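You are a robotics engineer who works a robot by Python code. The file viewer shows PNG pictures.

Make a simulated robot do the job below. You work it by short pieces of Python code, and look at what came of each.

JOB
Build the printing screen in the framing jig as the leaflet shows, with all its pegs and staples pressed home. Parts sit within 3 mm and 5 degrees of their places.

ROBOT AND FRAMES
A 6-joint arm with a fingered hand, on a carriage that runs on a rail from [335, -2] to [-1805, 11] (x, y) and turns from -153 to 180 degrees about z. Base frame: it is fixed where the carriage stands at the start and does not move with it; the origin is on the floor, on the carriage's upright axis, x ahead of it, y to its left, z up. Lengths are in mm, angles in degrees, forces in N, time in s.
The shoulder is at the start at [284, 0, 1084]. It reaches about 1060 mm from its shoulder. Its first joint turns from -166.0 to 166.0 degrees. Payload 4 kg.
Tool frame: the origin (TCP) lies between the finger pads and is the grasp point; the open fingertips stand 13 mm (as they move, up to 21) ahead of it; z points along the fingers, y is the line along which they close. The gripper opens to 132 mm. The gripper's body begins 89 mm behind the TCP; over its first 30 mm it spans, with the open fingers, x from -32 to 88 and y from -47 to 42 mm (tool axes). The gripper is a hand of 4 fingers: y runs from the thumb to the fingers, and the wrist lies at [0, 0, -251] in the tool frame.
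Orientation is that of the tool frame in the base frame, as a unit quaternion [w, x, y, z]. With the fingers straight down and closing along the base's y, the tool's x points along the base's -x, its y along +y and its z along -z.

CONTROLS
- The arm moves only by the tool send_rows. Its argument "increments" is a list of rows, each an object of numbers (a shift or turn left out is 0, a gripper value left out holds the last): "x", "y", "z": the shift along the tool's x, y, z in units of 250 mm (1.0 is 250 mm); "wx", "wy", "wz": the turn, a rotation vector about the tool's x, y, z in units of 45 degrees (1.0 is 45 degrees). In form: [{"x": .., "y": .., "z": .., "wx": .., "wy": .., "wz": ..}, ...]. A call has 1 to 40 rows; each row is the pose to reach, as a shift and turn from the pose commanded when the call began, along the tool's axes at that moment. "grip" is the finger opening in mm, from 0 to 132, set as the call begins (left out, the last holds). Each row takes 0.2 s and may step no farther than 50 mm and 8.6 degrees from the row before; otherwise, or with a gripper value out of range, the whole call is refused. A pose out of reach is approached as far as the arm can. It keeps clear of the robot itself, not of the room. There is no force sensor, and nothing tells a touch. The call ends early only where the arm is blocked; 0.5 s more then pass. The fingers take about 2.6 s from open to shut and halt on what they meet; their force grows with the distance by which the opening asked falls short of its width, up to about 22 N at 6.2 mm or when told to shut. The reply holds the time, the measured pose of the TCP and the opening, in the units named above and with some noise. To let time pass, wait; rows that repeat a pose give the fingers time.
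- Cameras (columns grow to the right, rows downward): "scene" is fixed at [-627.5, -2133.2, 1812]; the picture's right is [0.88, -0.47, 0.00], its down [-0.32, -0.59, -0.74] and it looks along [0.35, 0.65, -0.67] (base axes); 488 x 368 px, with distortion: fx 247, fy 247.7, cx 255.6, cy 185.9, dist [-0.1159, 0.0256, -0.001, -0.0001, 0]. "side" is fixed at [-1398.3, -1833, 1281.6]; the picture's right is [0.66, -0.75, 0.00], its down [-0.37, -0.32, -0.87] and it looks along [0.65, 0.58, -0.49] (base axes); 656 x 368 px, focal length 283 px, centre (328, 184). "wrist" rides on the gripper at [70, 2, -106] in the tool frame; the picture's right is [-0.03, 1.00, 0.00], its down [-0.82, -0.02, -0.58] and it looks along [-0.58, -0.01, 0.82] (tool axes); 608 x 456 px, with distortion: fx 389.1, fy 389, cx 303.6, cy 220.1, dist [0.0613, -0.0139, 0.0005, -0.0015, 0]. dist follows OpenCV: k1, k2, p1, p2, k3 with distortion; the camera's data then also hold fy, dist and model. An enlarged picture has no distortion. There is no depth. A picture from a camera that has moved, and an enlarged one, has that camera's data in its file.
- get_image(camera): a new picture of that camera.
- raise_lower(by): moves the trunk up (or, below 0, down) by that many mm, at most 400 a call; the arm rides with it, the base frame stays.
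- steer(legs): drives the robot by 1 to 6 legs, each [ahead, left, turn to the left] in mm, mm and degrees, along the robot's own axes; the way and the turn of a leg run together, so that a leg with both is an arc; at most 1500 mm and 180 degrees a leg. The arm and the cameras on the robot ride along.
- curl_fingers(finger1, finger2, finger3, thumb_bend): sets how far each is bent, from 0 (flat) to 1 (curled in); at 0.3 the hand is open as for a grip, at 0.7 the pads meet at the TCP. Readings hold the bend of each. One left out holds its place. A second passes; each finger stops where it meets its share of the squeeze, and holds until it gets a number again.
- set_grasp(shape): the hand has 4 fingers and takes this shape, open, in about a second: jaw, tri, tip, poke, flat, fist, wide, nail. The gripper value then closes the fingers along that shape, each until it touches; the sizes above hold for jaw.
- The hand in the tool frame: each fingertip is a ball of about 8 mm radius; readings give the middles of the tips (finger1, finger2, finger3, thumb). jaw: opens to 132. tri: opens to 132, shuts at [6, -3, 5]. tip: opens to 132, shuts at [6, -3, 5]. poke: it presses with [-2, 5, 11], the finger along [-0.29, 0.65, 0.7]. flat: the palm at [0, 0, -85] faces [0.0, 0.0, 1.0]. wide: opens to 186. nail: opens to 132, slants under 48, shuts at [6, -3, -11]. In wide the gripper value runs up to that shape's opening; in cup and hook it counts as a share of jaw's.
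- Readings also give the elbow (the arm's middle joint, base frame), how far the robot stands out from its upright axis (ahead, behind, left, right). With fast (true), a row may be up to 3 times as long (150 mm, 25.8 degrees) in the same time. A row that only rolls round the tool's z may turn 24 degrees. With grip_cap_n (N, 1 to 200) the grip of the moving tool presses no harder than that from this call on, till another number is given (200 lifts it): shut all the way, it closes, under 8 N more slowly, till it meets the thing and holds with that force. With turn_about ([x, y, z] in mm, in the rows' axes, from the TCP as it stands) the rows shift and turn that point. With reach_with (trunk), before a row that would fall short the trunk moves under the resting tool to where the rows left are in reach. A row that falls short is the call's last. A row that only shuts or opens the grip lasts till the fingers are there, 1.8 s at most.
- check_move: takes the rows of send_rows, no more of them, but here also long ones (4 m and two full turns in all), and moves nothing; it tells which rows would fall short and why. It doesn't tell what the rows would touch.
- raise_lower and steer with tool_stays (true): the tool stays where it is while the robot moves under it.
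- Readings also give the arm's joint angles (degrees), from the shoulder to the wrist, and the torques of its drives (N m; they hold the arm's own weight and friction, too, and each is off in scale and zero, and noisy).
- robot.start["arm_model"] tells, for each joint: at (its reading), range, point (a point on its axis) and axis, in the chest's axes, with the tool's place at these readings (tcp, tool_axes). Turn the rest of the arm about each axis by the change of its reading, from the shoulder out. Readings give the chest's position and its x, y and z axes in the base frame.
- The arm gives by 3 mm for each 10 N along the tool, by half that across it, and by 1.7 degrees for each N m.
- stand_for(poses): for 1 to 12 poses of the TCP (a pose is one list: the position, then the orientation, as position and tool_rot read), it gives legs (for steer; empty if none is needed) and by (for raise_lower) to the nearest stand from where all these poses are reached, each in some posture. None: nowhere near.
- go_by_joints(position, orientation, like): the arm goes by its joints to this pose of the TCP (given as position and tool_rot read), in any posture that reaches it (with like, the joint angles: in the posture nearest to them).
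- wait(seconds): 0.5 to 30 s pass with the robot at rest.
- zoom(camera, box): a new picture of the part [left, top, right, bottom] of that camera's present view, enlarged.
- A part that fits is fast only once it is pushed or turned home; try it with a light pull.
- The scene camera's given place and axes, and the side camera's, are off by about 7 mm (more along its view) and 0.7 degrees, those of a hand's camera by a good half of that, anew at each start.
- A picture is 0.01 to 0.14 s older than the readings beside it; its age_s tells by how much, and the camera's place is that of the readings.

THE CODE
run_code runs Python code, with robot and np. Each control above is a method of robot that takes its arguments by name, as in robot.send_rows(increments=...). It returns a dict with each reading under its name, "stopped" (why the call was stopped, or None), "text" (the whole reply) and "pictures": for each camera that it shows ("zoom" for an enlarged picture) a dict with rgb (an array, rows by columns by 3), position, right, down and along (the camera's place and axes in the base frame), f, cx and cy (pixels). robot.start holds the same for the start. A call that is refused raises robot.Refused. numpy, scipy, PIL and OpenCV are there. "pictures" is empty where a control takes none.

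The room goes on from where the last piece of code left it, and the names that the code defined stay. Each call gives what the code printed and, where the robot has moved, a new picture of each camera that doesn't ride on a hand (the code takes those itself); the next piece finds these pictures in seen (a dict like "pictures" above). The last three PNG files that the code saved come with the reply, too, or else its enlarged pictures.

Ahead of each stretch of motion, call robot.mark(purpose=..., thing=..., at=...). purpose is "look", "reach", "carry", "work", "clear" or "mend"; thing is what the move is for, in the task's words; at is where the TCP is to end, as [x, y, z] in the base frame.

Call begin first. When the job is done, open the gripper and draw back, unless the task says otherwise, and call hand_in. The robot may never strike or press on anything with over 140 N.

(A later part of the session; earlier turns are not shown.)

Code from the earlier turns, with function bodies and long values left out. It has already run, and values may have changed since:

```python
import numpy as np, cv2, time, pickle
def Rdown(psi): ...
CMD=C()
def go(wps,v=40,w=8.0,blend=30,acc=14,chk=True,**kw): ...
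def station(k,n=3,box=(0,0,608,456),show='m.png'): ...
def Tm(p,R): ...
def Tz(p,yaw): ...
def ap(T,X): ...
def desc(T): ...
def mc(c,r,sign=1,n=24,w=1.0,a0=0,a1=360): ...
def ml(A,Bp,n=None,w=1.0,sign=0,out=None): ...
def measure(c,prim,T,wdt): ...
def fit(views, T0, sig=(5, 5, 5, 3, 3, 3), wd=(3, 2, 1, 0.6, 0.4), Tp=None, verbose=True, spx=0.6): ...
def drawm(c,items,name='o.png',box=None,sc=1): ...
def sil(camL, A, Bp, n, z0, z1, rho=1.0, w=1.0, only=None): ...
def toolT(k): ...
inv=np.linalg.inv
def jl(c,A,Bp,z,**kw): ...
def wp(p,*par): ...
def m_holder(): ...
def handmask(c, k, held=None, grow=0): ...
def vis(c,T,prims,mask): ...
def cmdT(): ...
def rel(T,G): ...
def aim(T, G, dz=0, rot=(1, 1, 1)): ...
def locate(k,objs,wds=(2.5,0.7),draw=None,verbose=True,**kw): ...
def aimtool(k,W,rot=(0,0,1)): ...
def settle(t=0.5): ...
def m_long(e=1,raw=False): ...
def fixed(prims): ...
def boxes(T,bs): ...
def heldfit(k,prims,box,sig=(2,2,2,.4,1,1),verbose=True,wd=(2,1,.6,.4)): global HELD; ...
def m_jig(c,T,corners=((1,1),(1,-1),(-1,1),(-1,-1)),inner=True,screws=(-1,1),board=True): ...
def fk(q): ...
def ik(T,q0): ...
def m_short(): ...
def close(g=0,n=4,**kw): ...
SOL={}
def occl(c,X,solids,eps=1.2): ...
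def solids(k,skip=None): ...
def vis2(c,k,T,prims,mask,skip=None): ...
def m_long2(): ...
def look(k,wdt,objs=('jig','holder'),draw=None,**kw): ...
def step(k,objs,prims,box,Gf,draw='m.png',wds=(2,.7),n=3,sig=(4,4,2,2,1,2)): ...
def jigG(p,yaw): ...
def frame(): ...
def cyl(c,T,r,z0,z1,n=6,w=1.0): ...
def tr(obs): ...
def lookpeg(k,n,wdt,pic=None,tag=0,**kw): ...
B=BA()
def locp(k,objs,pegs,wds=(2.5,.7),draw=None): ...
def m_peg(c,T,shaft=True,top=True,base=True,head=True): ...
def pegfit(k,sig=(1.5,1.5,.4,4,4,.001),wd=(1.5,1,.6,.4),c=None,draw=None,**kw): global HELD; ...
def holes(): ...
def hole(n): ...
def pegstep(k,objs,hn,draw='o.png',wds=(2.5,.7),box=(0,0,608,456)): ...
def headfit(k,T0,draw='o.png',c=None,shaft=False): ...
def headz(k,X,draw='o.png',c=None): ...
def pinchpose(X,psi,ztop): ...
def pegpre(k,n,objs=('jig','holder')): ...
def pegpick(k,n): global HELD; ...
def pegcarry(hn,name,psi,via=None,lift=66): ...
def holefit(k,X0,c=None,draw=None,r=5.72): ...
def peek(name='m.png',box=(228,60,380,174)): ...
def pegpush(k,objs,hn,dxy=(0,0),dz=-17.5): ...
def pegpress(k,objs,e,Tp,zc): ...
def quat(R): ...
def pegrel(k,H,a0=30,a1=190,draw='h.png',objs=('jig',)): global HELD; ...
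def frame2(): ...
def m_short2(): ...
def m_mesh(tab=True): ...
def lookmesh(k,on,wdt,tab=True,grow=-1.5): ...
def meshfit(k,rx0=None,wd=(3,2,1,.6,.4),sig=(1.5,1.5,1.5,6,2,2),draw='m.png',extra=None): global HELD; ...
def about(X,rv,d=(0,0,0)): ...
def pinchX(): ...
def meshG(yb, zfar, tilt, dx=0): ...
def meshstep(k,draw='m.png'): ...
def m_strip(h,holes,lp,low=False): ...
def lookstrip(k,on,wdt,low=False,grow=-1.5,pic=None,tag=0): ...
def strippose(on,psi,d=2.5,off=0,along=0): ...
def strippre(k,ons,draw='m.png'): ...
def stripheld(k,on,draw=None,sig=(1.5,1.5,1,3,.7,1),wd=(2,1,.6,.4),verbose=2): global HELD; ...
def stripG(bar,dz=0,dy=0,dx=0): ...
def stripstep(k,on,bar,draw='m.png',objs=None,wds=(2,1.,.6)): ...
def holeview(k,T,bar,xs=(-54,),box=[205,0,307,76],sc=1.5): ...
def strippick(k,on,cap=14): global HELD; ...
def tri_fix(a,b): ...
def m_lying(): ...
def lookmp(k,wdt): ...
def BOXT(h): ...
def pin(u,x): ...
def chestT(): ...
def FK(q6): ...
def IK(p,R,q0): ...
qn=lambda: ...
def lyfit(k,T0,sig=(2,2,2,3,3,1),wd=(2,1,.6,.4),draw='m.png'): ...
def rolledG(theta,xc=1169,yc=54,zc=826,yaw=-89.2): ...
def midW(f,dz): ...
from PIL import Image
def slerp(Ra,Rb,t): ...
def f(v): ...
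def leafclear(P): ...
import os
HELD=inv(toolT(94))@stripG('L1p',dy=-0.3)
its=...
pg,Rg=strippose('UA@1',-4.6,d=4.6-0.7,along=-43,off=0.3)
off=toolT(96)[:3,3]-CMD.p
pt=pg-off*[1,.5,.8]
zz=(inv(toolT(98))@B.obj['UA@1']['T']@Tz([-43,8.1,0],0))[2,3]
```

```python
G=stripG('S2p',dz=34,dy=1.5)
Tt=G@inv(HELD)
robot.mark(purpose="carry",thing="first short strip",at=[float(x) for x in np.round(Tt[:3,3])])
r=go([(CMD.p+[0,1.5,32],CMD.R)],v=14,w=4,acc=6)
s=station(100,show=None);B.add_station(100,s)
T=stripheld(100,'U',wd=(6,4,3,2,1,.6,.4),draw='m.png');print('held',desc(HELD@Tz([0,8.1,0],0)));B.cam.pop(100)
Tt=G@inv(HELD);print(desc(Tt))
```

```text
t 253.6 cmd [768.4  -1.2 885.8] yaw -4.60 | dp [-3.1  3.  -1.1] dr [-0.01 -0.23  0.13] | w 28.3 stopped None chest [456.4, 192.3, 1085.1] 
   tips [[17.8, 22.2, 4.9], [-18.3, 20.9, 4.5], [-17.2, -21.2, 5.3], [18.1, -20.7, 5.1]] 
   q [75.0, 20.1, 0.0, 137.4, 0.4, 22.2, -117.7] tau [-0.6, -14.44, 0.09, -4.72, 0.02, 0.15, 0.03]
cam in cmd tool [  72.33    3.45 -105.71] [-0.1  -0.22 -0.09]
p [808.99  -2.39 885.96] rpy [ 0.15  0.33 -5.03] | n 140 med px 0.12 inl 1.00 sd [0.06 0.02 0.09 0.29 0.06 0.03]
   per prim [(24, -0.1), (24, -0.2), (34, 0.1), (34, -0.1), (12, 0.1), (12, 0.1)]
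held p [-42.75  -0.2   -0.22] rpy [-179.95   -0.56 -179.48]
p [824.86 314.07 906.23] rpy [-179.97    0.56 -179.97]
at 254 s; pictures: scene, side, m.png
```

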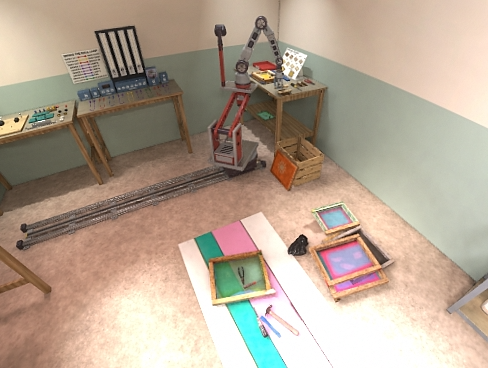

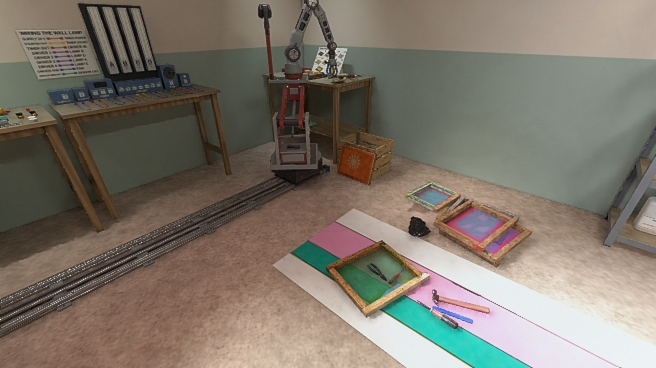

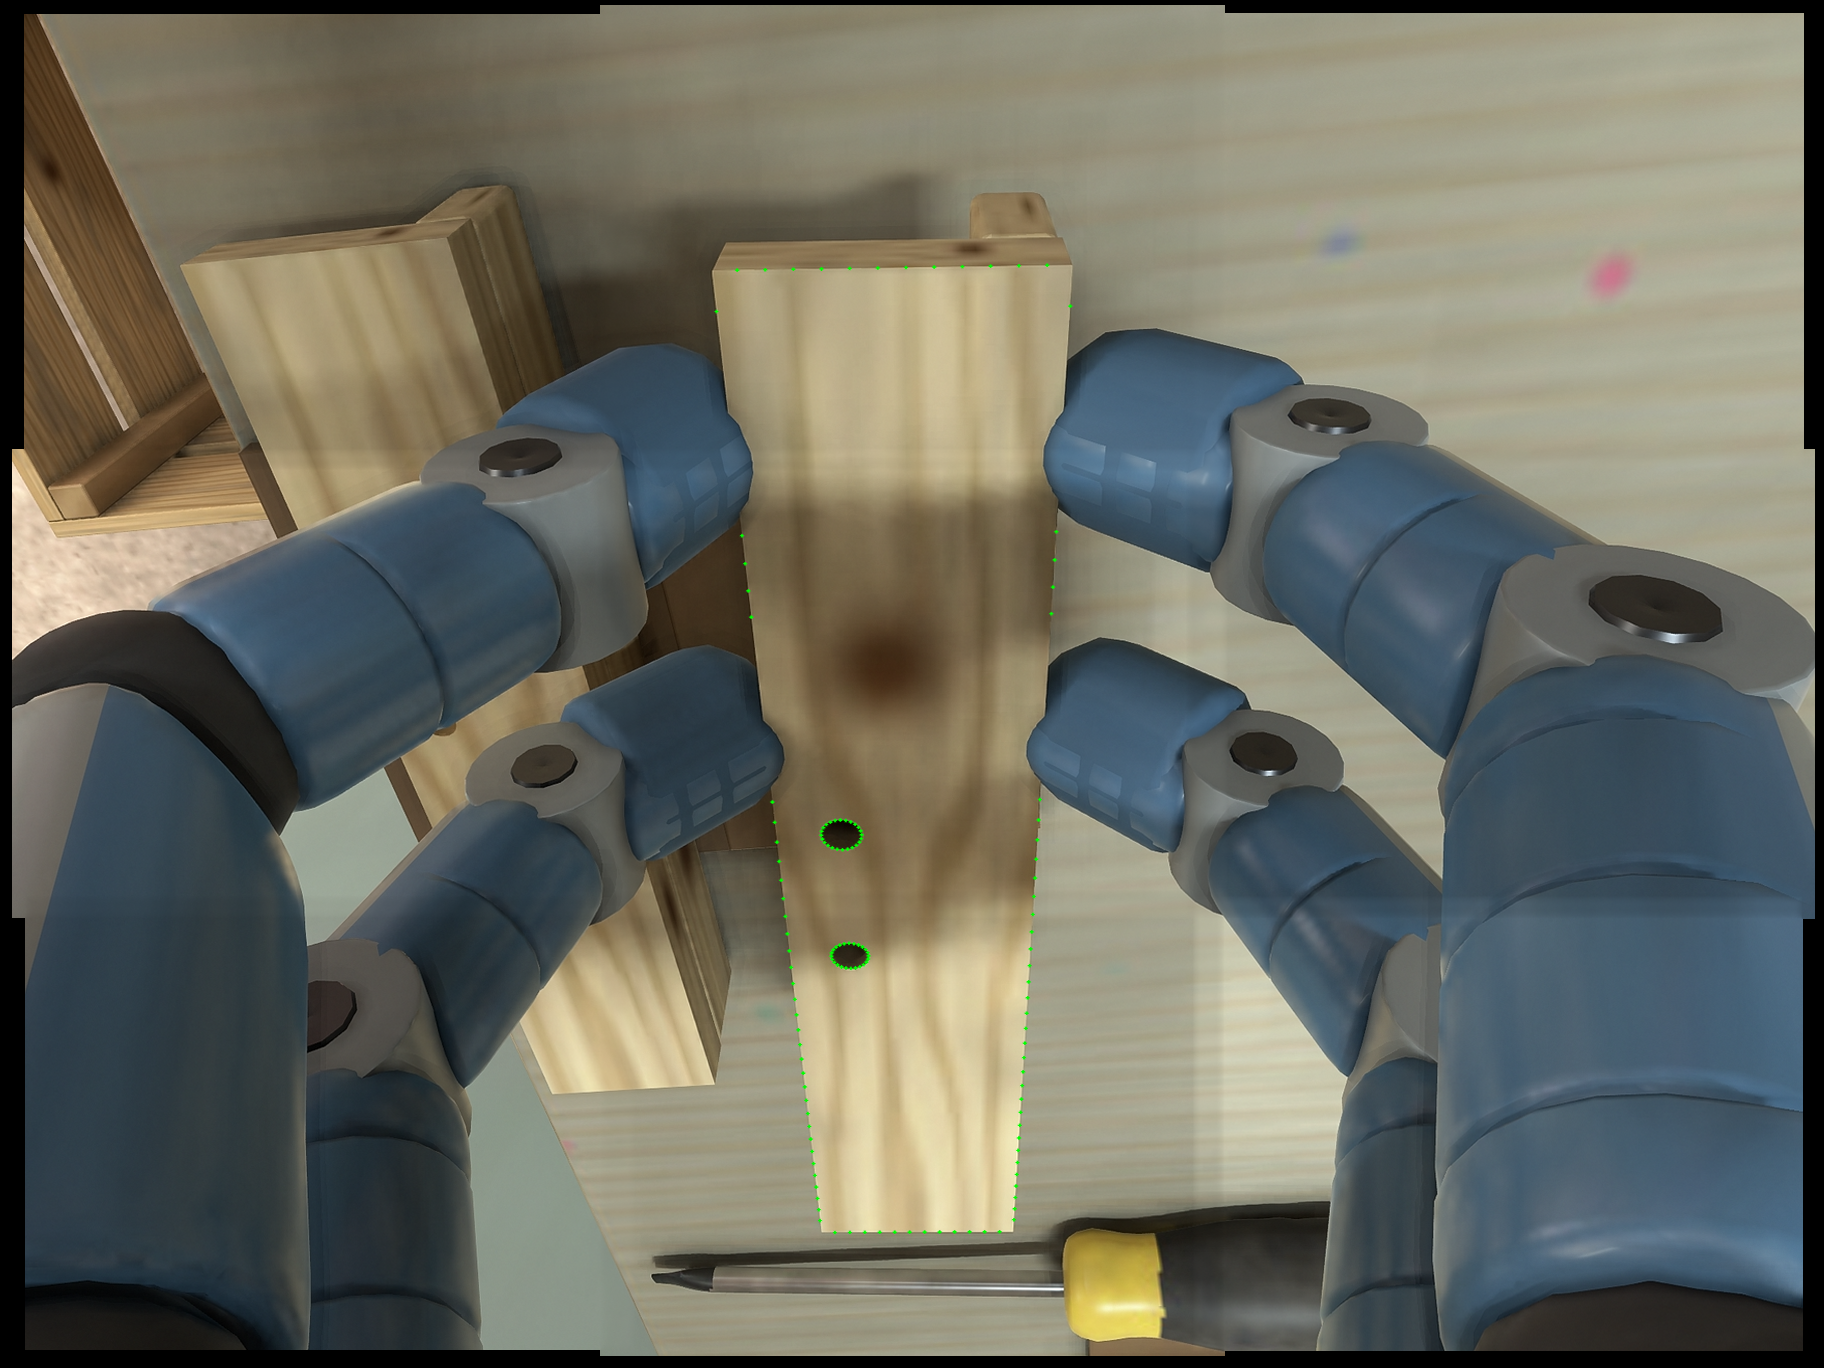

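```python
wps=[(np.array([815,170,912.]),Rdown(-1.5)),(Tt[:3,3]+[0,-6,2],Tt[:3,:3]),(Tt[:3,3],Tt[:3,:3])]
r=go(wps,v=30,w=7,blend=25,acc=8)
assert r['gripper_width']>24
T,G=stripstep(101,'U','S2p',objs=('jig','S2p','L1p','L2p','holder'))
```

```text
t 257.0 cmd [824.9 314.1 906.2] yaw 0.03 | dp [ 0.1  1.9 -1.5] dr [ 0.15 -0.36 -0.26] | w 28.3 stopped None chest [456.3, 192.4, 1085.1] 
   tips [[17.8, 22.2, 4.9], [-18.3, 20.9, 4.5], [-17.2, -21.2, 5.3], [18.1, -20.7, 5.1]] 
   q [24.6, 19.2, 0.0, 133.6, -0.4, 26.4, -70.8] tau [-0.45, -14.99, 0.18, -5.07, 0.02, 0.01, 0.02]
cam in cmd tool [  69.55    3.31 -103.35] [-0.13 -0.32  0.32]
mount [1.93 2.4  1.93] [ 0.8  -0.19 -0.08]
101 -rep [-0.95 -0.16  0.85] [ 0.03 -0.03  0.01] -read [-0.27 -0.38 -0.03]  tool-cmd [-0.13  1.55 -1.56] [ 0.16 -0.36 -0.31]
('jig', 101, 0) [(16, 0.0), (2, 0.3), (2, -1.4), (3, -0.3), (3, -0.7), (3, -1.3), (15, -1.4)]
('S2p', 101, 0) [(34, 0.2), (6, 0.2), (8, -2.5)]
('L1p', 101, 0) []
('L2p', 101, 0) []
('holder', 101, 0) [(55, 0.0), (15, 0.0), (13, -0.2)]
p [867.56 315.22 905.6 ] rpy [ 0.3  -0.31 -0.76] | n 140 med px 0.13 inl 0.99 sd [0.06 0.02 0.09 0.29 0.06 0.03]
   per prim [(24, -0.2), (24, -0.1), (34, 0.1), (34, -0.1), (12, 0.0), (12, 0.1)]
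off [-0.09  2.74 32.69] deg [ 0.28 -0.31 -0.27] held p [-42.84  -0.19  -0.25] rpy [-179.83   -0.6  -179.52]
at 257 s; pictures: scene, side, m.png
```

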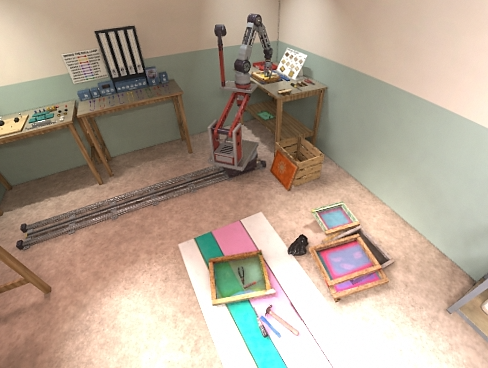

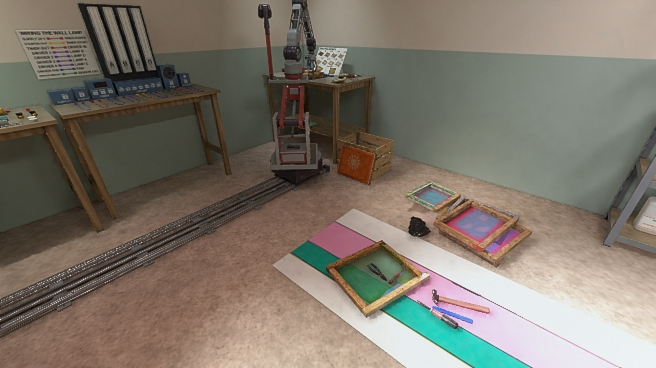

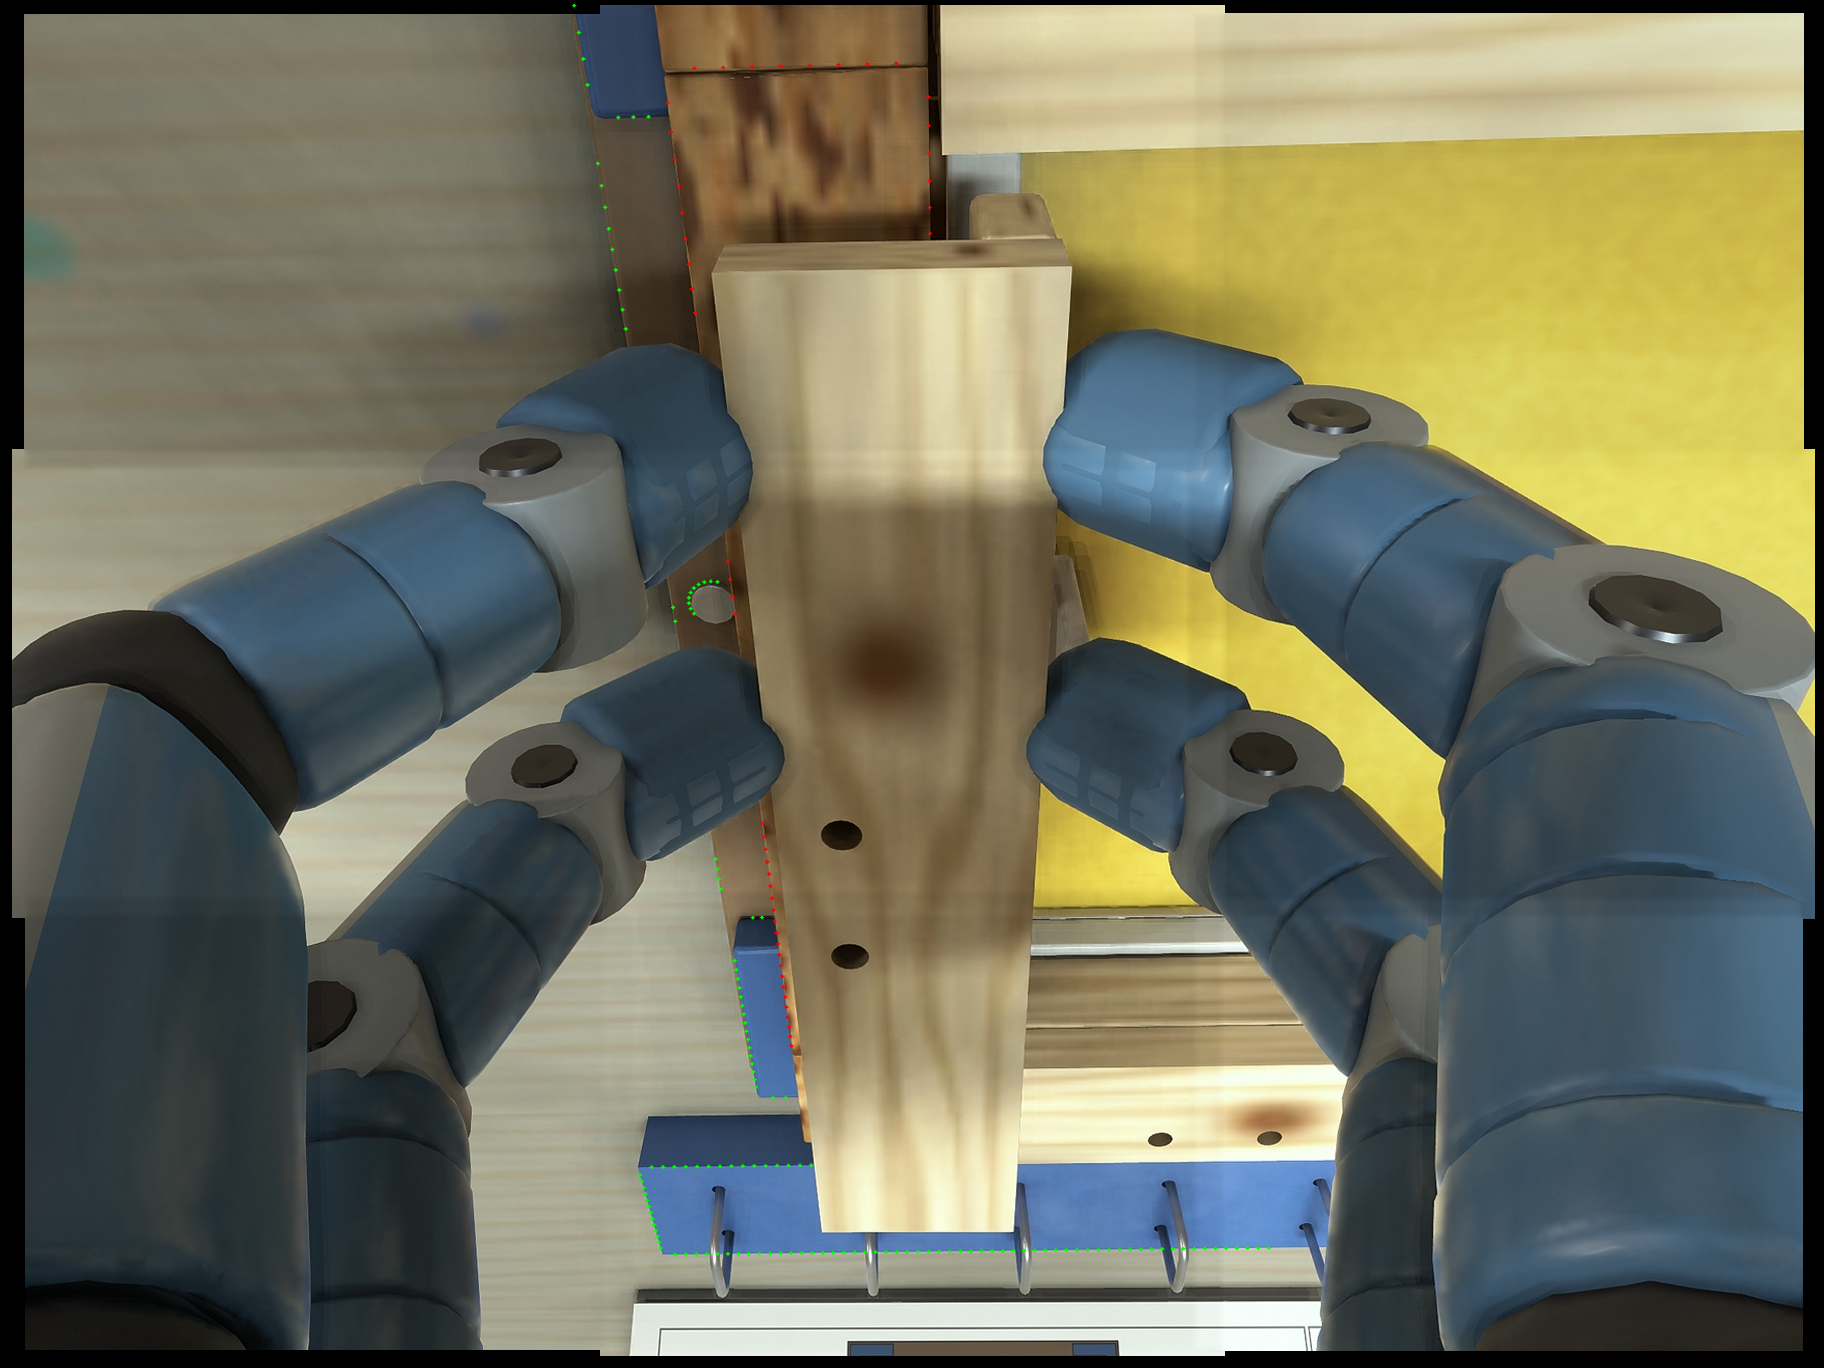

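```python
print(B.obj['S2p'], B.obj['TA'].keys())
for o in ('S2p','L1p','L2p'): B.eo.pop((o,101,0),None)
B.obj['S2q']=dict(B.obj['S2p']);B.obj['S2q']['T']=Tz([.3,0,0],0)@B.obj['S2p']['T']
locate(101,('jig','S2q','holder','TB'),wds=(2,1,.6),draw='m.png')
print(desc(B.obj['S2q']['T']),desc(B.obj['TB']['T']),desc(B.obj['TA']['T']))
```

```text
{'T': array([[  1.  ,   0.01,  -0.  , 867.54],
       [ -0.01,   1.  ,  -0.  , 304.38],
       [  0.  ,   0.  ,   1.  , 863.87],
       [  0.  ,   0.  ,   0.  ,   1.  ]]), 'lev': ('bartop', 12, 0.2)} dict_keys(['T', 'lev'])
mount [1.94 2.4  1.93] [ 0.8  -0.19 -0.08]
101 -rep [-0.89  0.04  0.91] [ 0.01 -0.02 -0.01] -read [-0.24 -0.22  0.02]  tool-cmd [-0.09  1.71 -1.51] [ 0.14 -0.35 -0.33]
('jig', 101, 0) [(16, 0.2), (2, 0.2), (2, -1.2), (3, 0.6), (3, -0.8), (2, -1.2), (15, -0.8)]
('holder', 101, 0) [(55, 0.0), (15, -0.0), (13, -0.1)]
('S2q', 101, 0) [(33, -0.1), (6, -0.0), (8, -0.0)]
('TB', 101, 0) [(24, 0.1), (24, 0.1), (17, -0.1), (14, 0.1)]
p [867.84 304.56 863.87] rpy [ 0.   -0.   -0.49] p [974.27 438.65 873.17] rpy [-0.    0.   89.64] p [761.88 440.69 873.19] rpy [ -0.    -0.   -90.23]
at 257 s; pictures: m.png
```

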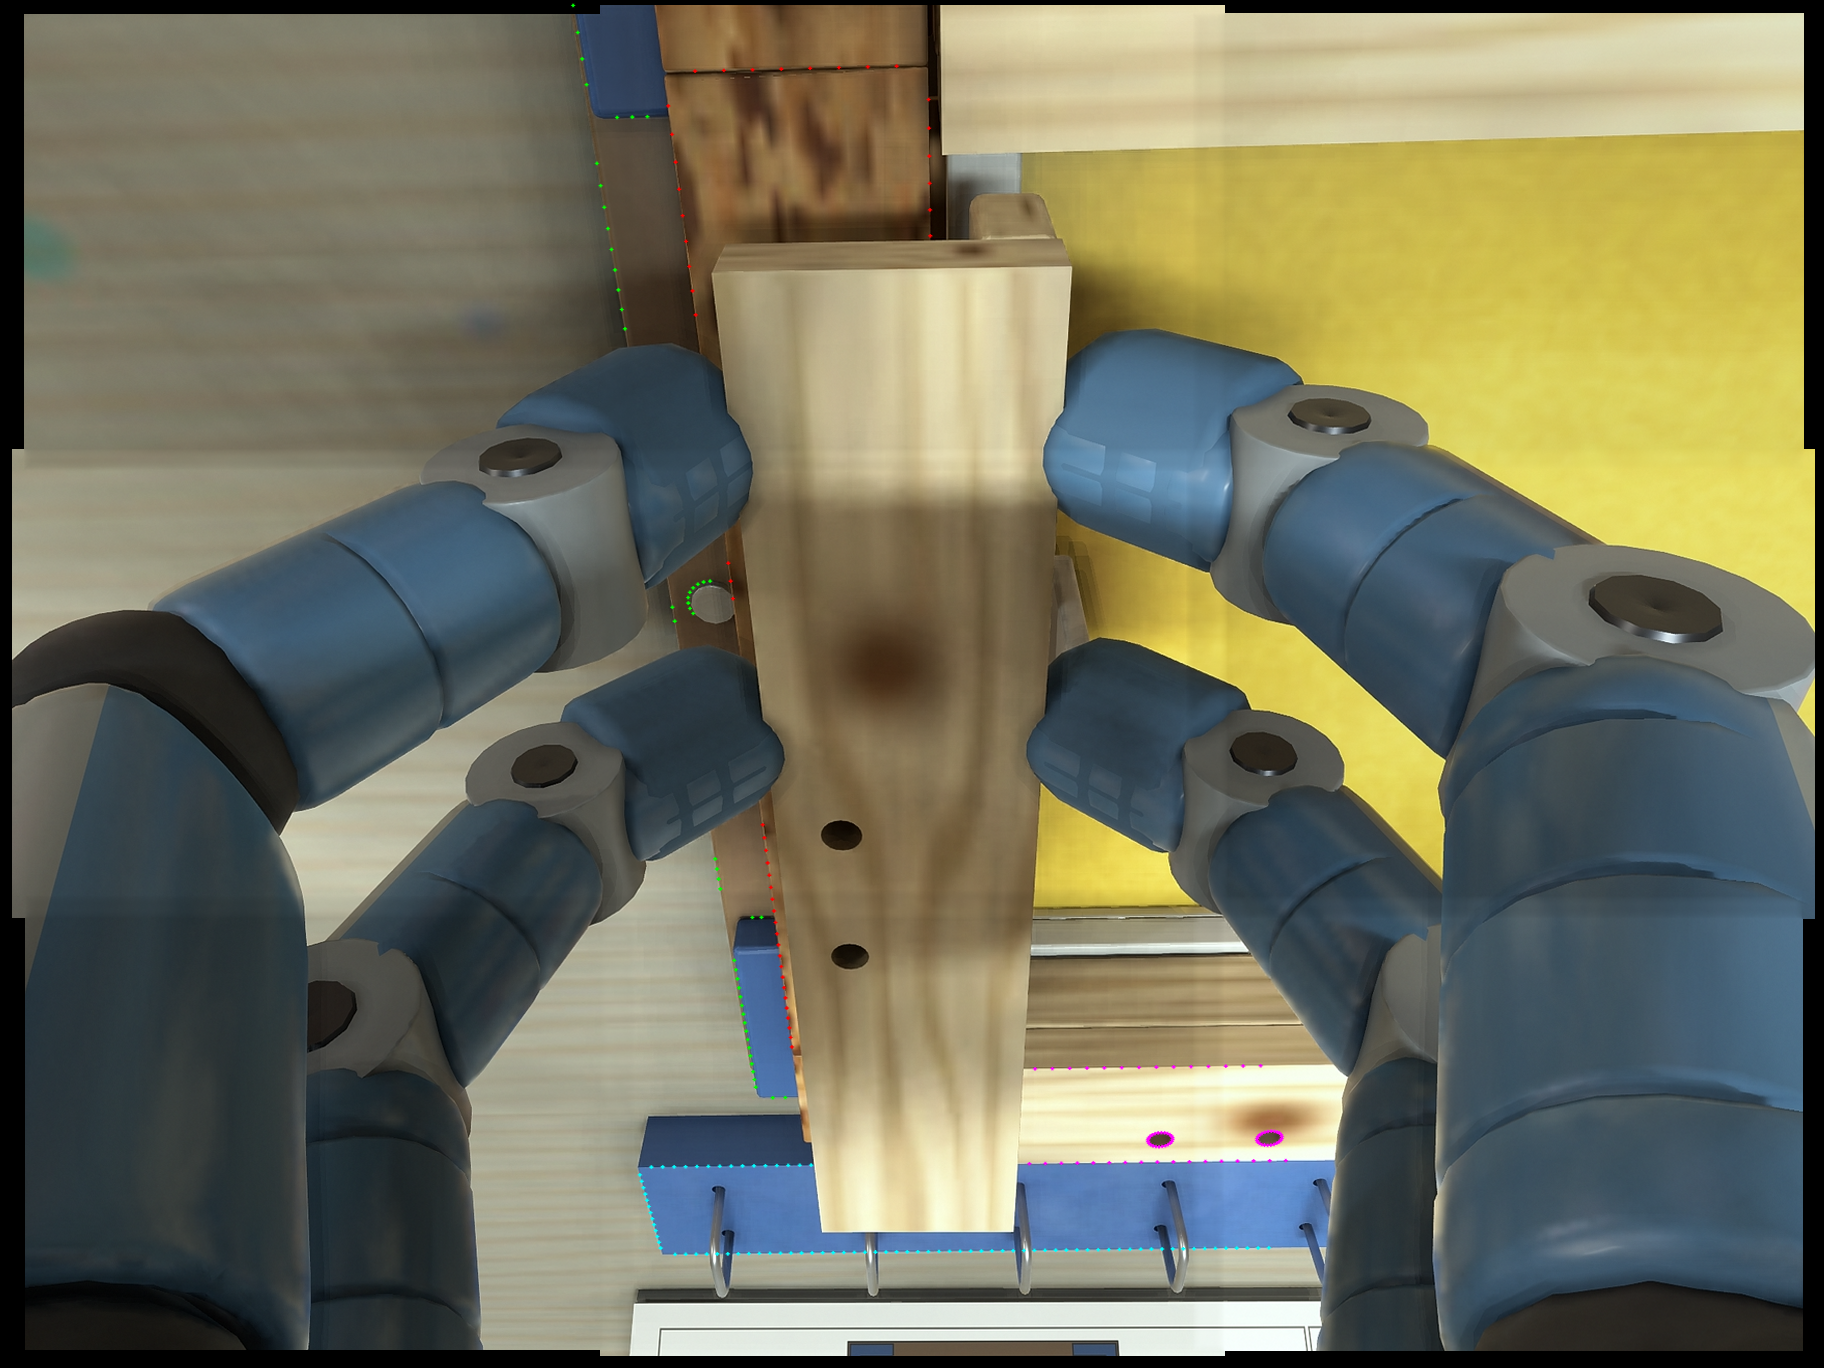

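```python
T=stripheld(101,'U');print(rel(T,stripG('S2q')))
r=go([aim(T,stripG('S2q',dz=5.0,dy=1.3))],v=9,w=3,acc=4)
T,G=stripstep(102,'U','S2q',objs=('jig','S2q','holder','TB'),draw='m.png')
```

```text
p [867.59 315.37 905.64] rpy [ 0.28 -0.3  -0.78] | n 140 med px 0.13 inl 0.99 sd [0.06 0.02 0.09 0.29 0.06 0.03]
   per prim [(24, -0.2), (24, -0.1), (34, 0.1), (34, -0.1), (12, 0.0), (12, 0.1)]
off [-0.36  2.71 32.73] deg [ 0.28 -0.3  -0.29]
t 258.3 cmd [825.2 312.4 878.7] yaw 0.32 | dp [-0.1  1.8  0.2] dr [ 0.08 -0.2  -0.09] | w 28.3 stopped None chest [456.4, 192.4, 1085.1] 
   tips [[17.6, 21.5, 6.1], [-18.3, 20.9, 4.5], [-17.2, -21.2, 5.3], [18.1, -20.7, 5.1]] 
   q [24.8, 23.0, 0.0, 133.8, -1.2, 22.8, -70.7] tau [-0.91, -16.56, 0.07, -4.96, -0.11, 0.0, 0.14]
cam in cmd tool [  69.31    3.47 -105.84] [ 0.   -0.26  0.2 ]
mount [1.93 2.4  1.93] [ 0.8  -0.19 -0.08]
102 -rep [-0.33 -0.6  -0.31] [-0.    0.03  0.04] -read [ 0.56 -0.59 -0.61]  tool-cmd [ 0.46  1.17 -0.4 ] [-0.   -0.23 -0.17]
('jig', 102, 0) [(16, -0.3), (2, 0.1), (4, 0.7), (3, -0.1), (20, -0.2)]
('S2q', 102, 0) [(36, -0.1), (4, 0.3), (8, -0.1)]
('holder', 102, 0) [None, (13, 0.0), (13, -0.0)]
('TB', 102, 0) [(24, 0.1), (17, -0.1), (14, 0.0), (9, -0.1)]
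p [868.51 313.54 878.88] rpy [-0.15  0.12 -0.33] | n 140 med px 0.12 inl 0.99 sd [0.06 0.02 0.09 0.33 0.06 0.03]
   per prim [(24, -0.2), (24, -0.2), (34, 0.1), (34, -0.1), (12, 0.0), (12, 0.1)]
off [0.71 0.81 5.97] deg [-0.15  0.12  0.17] held p [-42.85  -0.19  -0.23] rpy [-179.84   -0.61 -179.52]
at 258 s; pictures: scene, side, m.png
```

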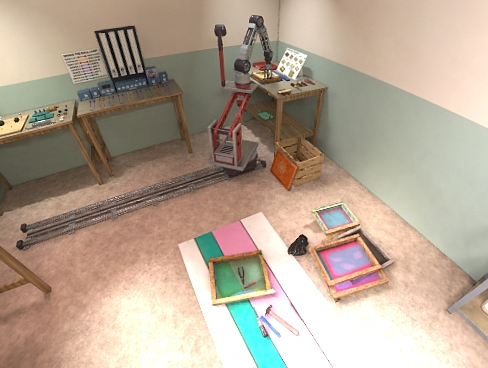

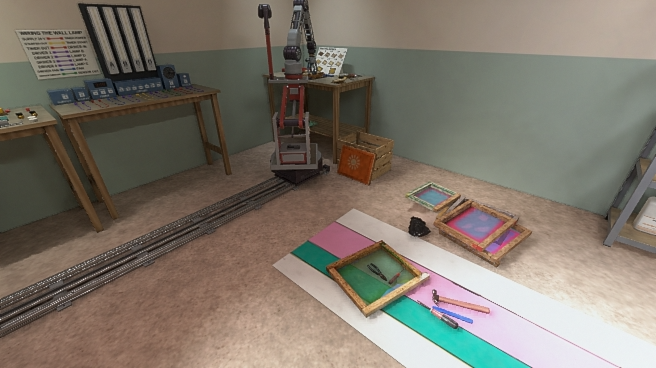

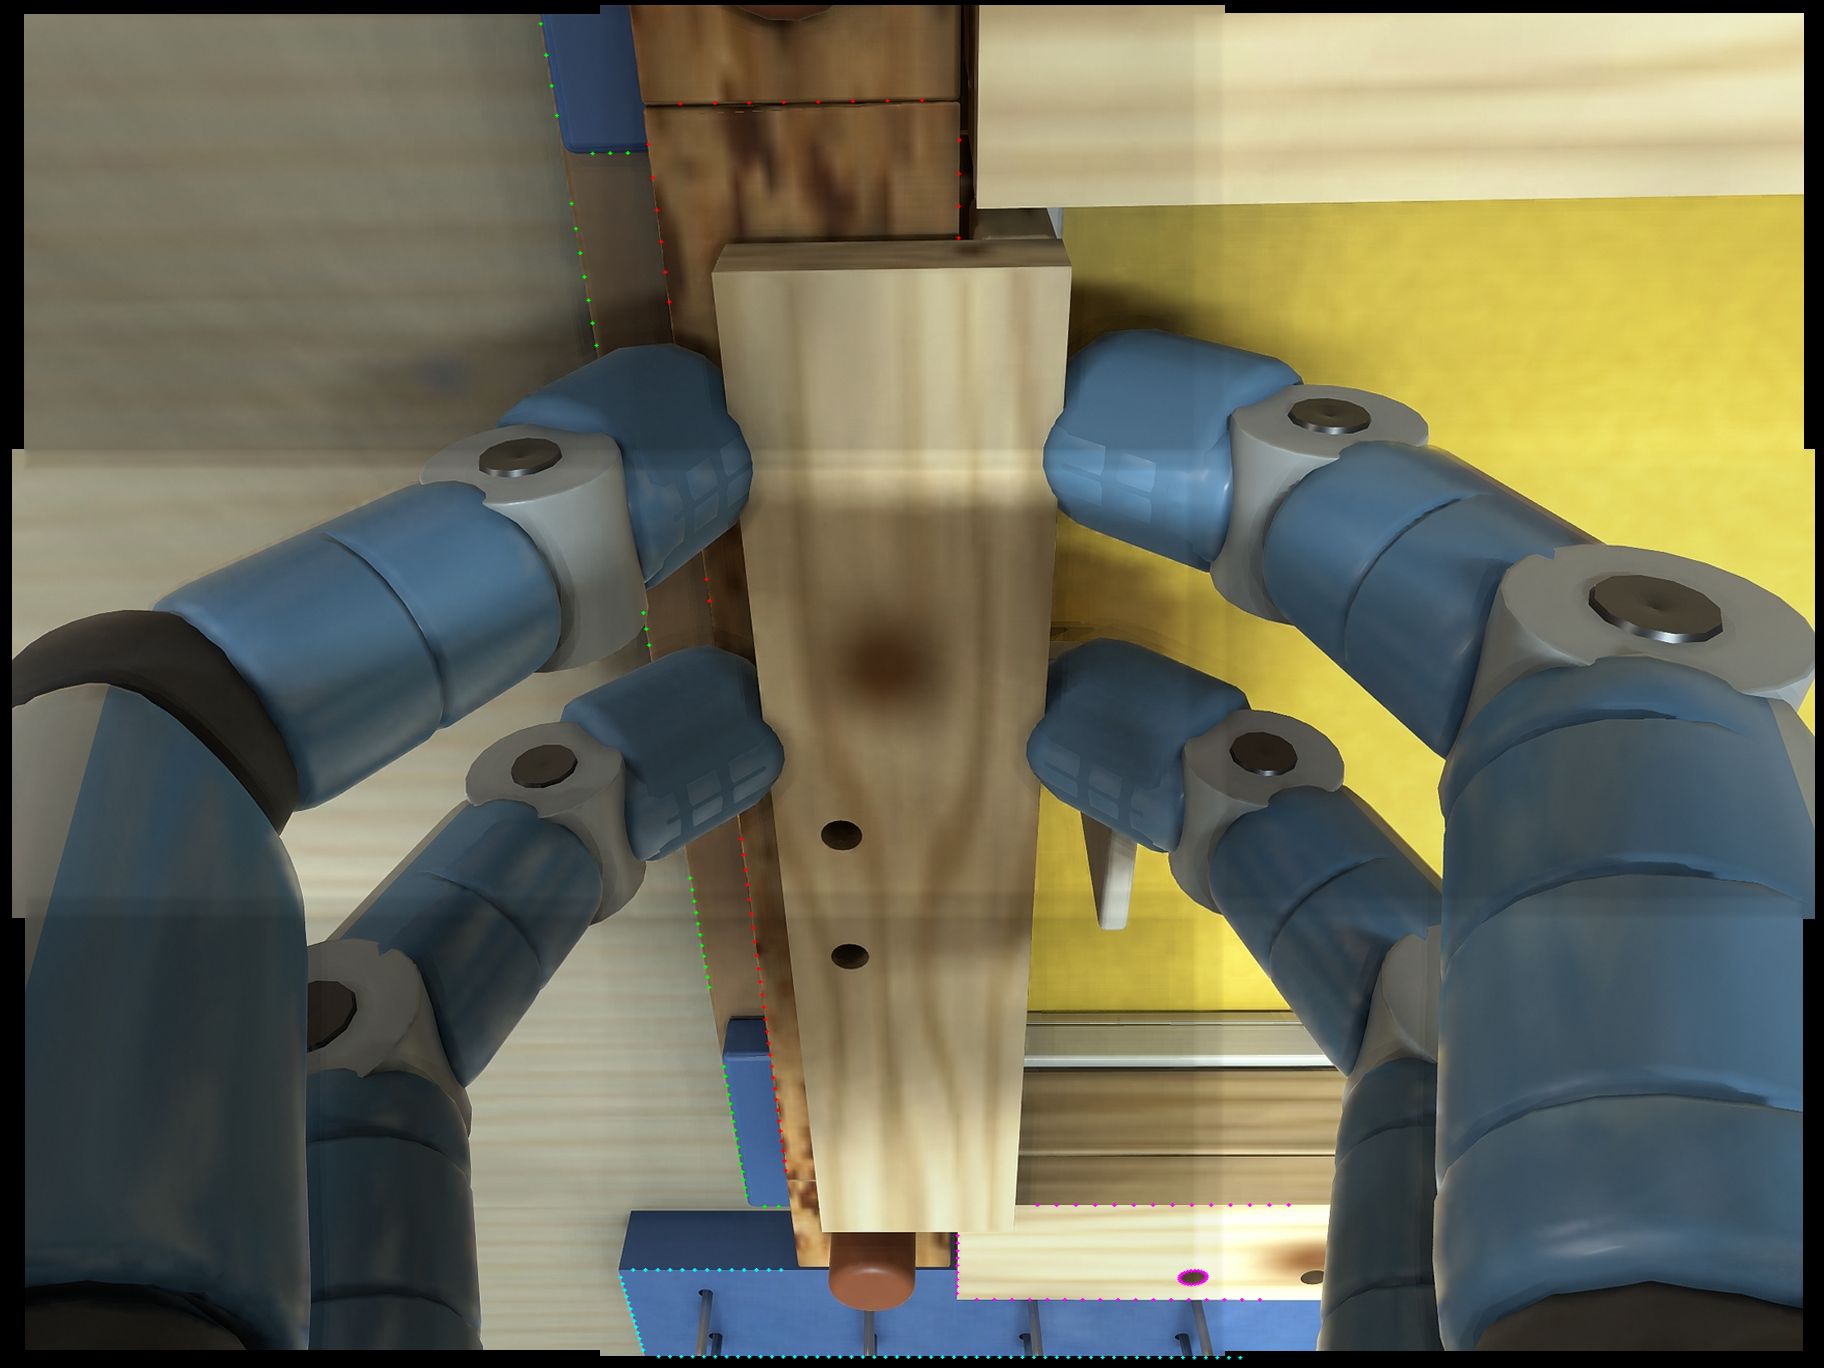

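```python
r=go([aim(T,stripG('S2q',dz=3.6,dy=0.0),rot=(0,0,1))],v=4,w=3,acc=4)
T,G=stripstep(103,'U','S2q',objs=('jig','S2q','holder','TB'),draw='x.png');os.remove('x.png')
Image.fromarray(B.C(103).rgb[::2,::2].astype(np.uint8)).save('m.png')
```

```text
t 258.9 cmd [824.5 311.8 876.3] yaw 0.15 | dp [-1.1  1.2 -0.3] dr [ 0.08 -0.2   0.08] | w 28.3 stopped None chest [456.3, 192.3, 1085.2] 
   tips [[17.9, 21.8, 5.6], [-18.3, 20.9, 4.5], [-17.2, -21.2, 5.3], [18.1, -20.7, 5.1]] 
   q [24.8, 23.2, 0.0, 134.2, -1.2, 22.3, -70.7] tau [-0.48, -16.08, 0.1, -4.28, -0.1, 0.15, 0.14]
cam in cmd tool [  70.84    1.86 -103.9 ] [-0.08 -0.3  -0.03]
mount [1.93 2.41 1.93] [ 0.8  -0.19 -0.08]
103 -rep [0.12 0.58 1.32] [-0.02 -0.03  0.01] -read [ 0.7  -0.15 -0.26]  tool-cmd [-0.42  1.09 -0.59] [ 0.06 -0.32  0.04]
('jig', 103, 0) [(16, -0.3), (2, -1.9), (2, -1.7), (5, 0.6), (3, 0.0), (19, -0.0)]
('S2q', 103, 0) [(36, -0.1), (3, -0.2), (4, 0.5), (8, -0.0)]
('holder', 103, 0) [(13, 0.0), (12, 0.1)]
('TB', 103, 0) [(24, 0.1), (17, -0.1), (14, 0.1), (12, 0.0)]
p [866.94 312.86 876.45] rpy [-0.14 -0.04 -0.25] | n 140 med px 0.11 inl 1.00 sd [0.06 0.02 0.09 0.29 0.06 0.03]
   per prim [(24, -0.2), (24, -0.1), (34, 0.1), (34, -0.1), (12, 0.0), (12, 0.0)]
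off [-0.81  0.19  3.62] deg [-0.14 -0.04  0.24] held p [-42.85  -0.14  -0.28] rpy [-179.9    -0.54 -179.56]
at 259 s; pictures: scene, side, m.png
```

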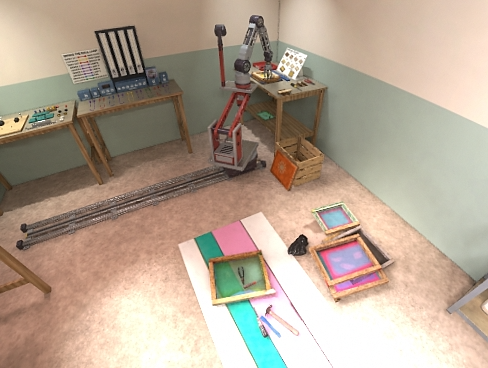

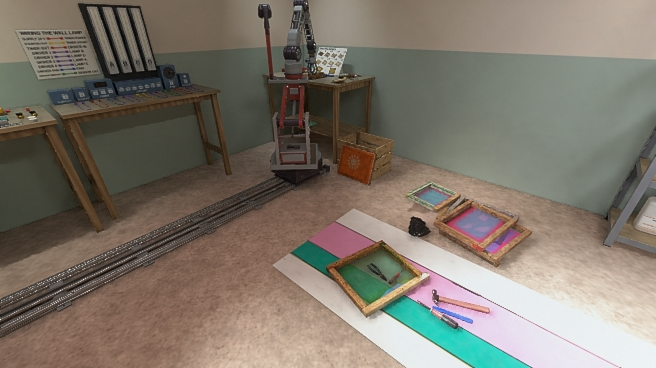

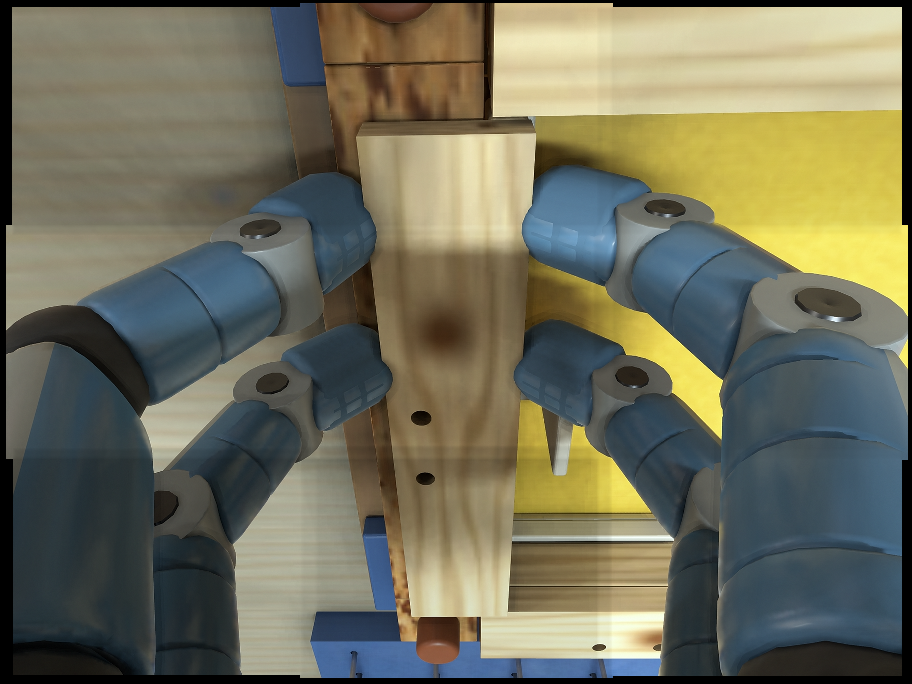

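```python
r=go([(CMD.p+[0.5,-0.1,0],CMD.R)],v=4,w=3,acc=4)
T,G=stripstep(104,'U','S2q',objs=('jig','S2q','holder','TB'),draw='x.png');os.remove('x.png')
Image.fromarray(B.C(104).rgb[::4,::4].astype(np.uint8)).save('m.png')
```

```text
t 259.2 cmd [825.  311.7 876.3] yaw 0.15 | dp [-0.6  0.5 -1.3] dr [ 0.08 -0.32  0.08] | w 28.3 stopped None chest [456.4, 192.3, 1085.2] 
   tips [[17.9, 21.8, 5.6], [-18.3, 20.9, 4.5], [-17.2, -21.2, 5.3], [18.1, -20.7, 5.1]] 
   q [24.9, 23.2, 0.0, 134.1, -1.2, 22.3, -70.8] tau [-0.48, -16.04, 0.03, -4.8, 0.05, 0.14, 0.04]
cam in cmd tool [  70.53    3.25 -104.91] [-0.06 -0.24  0.01]
mount [1.92 2.4  1.93] [ 0.8  -0.19 -0.08]
104 -rep [ 0.11 -1.18  0.52] [-0.03 -0.04  0.03] -read [0.41 0.11 0.89]  tool-cmd [-0.2   0.64 -0.44] [ 0.03 -0.28  0.02]
('jig', 104, 0) [(16, -0.4), (2, -2.0), (2, -1.5), (4, 0.5), (3, -0.0), (21, -0.1)]
('S2q', 104, 0) [(37, -0.1), (3, 0.3), (8, -0.4)]
('holder', 104, 0) [None, (14, 0.1), (12, 0.1)]
('TB', 104, 0) [(24, 0.1), (16, -0.1), (14, 0.0), (11, -0.1)]
p [867.64 312.31 876.6 ] rpy [-0.18  0.01 -0.27] | n 140 med px 0.10 inl 1.00 sd [0.06 0.02 0.09 0.29 0.06 0.03]
   per prim [(24, -0.2), (24, -0.1), (34, 0.1), (34, -0.1), (12, 0.0), (12, 0.0)]
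off [-0.12 -0.38  3.76] deg [-0.18  0.01  0.22] held p [-42.84  -0.13  -0.31] rpy [-179.9    -0.55 -179.57]
at 259 s; pictures: scene, side, m.png
```

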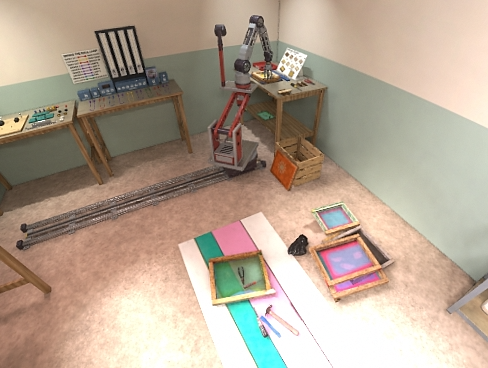

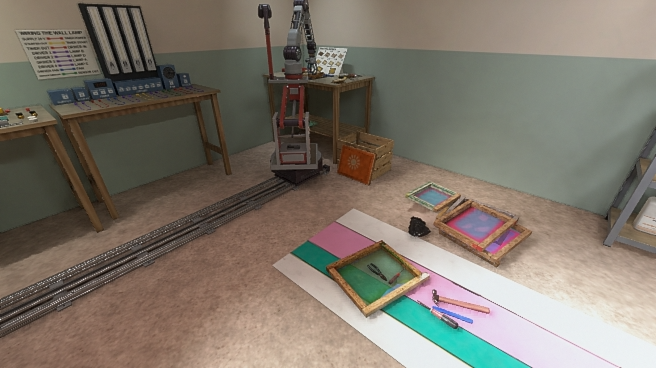

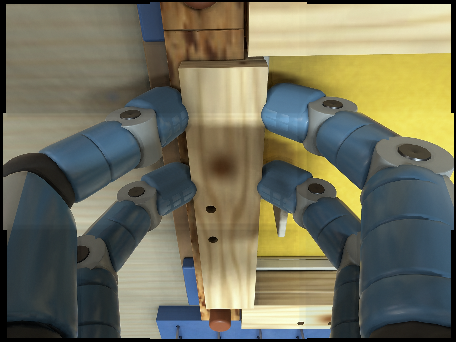

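```python
robot.mark(purpose="clear",thing="first short strip",at=[float(x) for x in np.round(CMD.p)])
r=close(38,n=2)
HELD=inv(toolT(104))@stripG('S2q',dz=0.3)
T,G=stripstep(105,'U','S2q',objs=('jig','S2q','holder','TB'),draw='x.png');os.remove('x.png')
T=stripheld(105,'U',draw='m.png',verbose=False)
```

```text
t 260.6 cmd [825.  311.7 876.3] yaw 0.15 | dp [-0.5  0.6 -1.3] dr [ 0.08 -0.32  0.08] | w 37.8 stopped None chest [456.3, 192.4, 1085.1] 
   tips [[17.9, 26.3, 4.4], [-18.1, 26.3, 5.7], [-17.1, -25.8, 4.8], [17.9, -26.7, 4.6]] 
   q [24.9, 23.2, 0.0, 134.1, -1.2, 22.2, -70.8] tau [-0.89, -15.96, 0.14, -4.65, -0.01, 0.16, 0.04]
cam in cmd tool [  70.63    3.25 -104.81] [-0.07 -0.26  0.02]
mount [1.91 2.4  1.93] [ 0.8  -0.19 -0.08]
105 -rep [ 0.24 -1.18  0.56] [-0.03 -0.04  0.02] -read [0.37 0.02 0.85]  tool-cmd [-0.14  0.65 -0.48] [ 0.04 -0.3   0.01]
('jig', 105, 0) [(16, -0.3), (2, -2.0), (2, -1.3), (4, 0.4), (3, -0.1), (21, -0.1)]
('S2q', 105, 0) [(41, -0.1), (3, 0.2), (2, 0.9), (8, -0.4), (2, 0.7)]
('holder', 105, 0) [None, (14, 0.1), (12, 0.0)]
('TB', 105, 0) [(24, 0.1), (17, -0.1), (17, 0.1), (12, -0.0)]
p [867.68 312.84 873.01] rpy [-0.07 -0.01  0.17] | n 156 med px 0.10 inl 0.97 sd [0.06 0.02 0.09 0.3  0.06 0.02]
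   per prim [(24, -0.2), (24, -0.1), (43, 0.1), (41, -0.1), (12, 0.0), (12, 0.1)]
off [0.   0.14 0.16] deg [-0.07 -0.01  0.66] held p [-42.79   0.43   3.25] rpy [-179.8    -0.54  179.98]
at 261 s; pictures: scene, side, m.png
```

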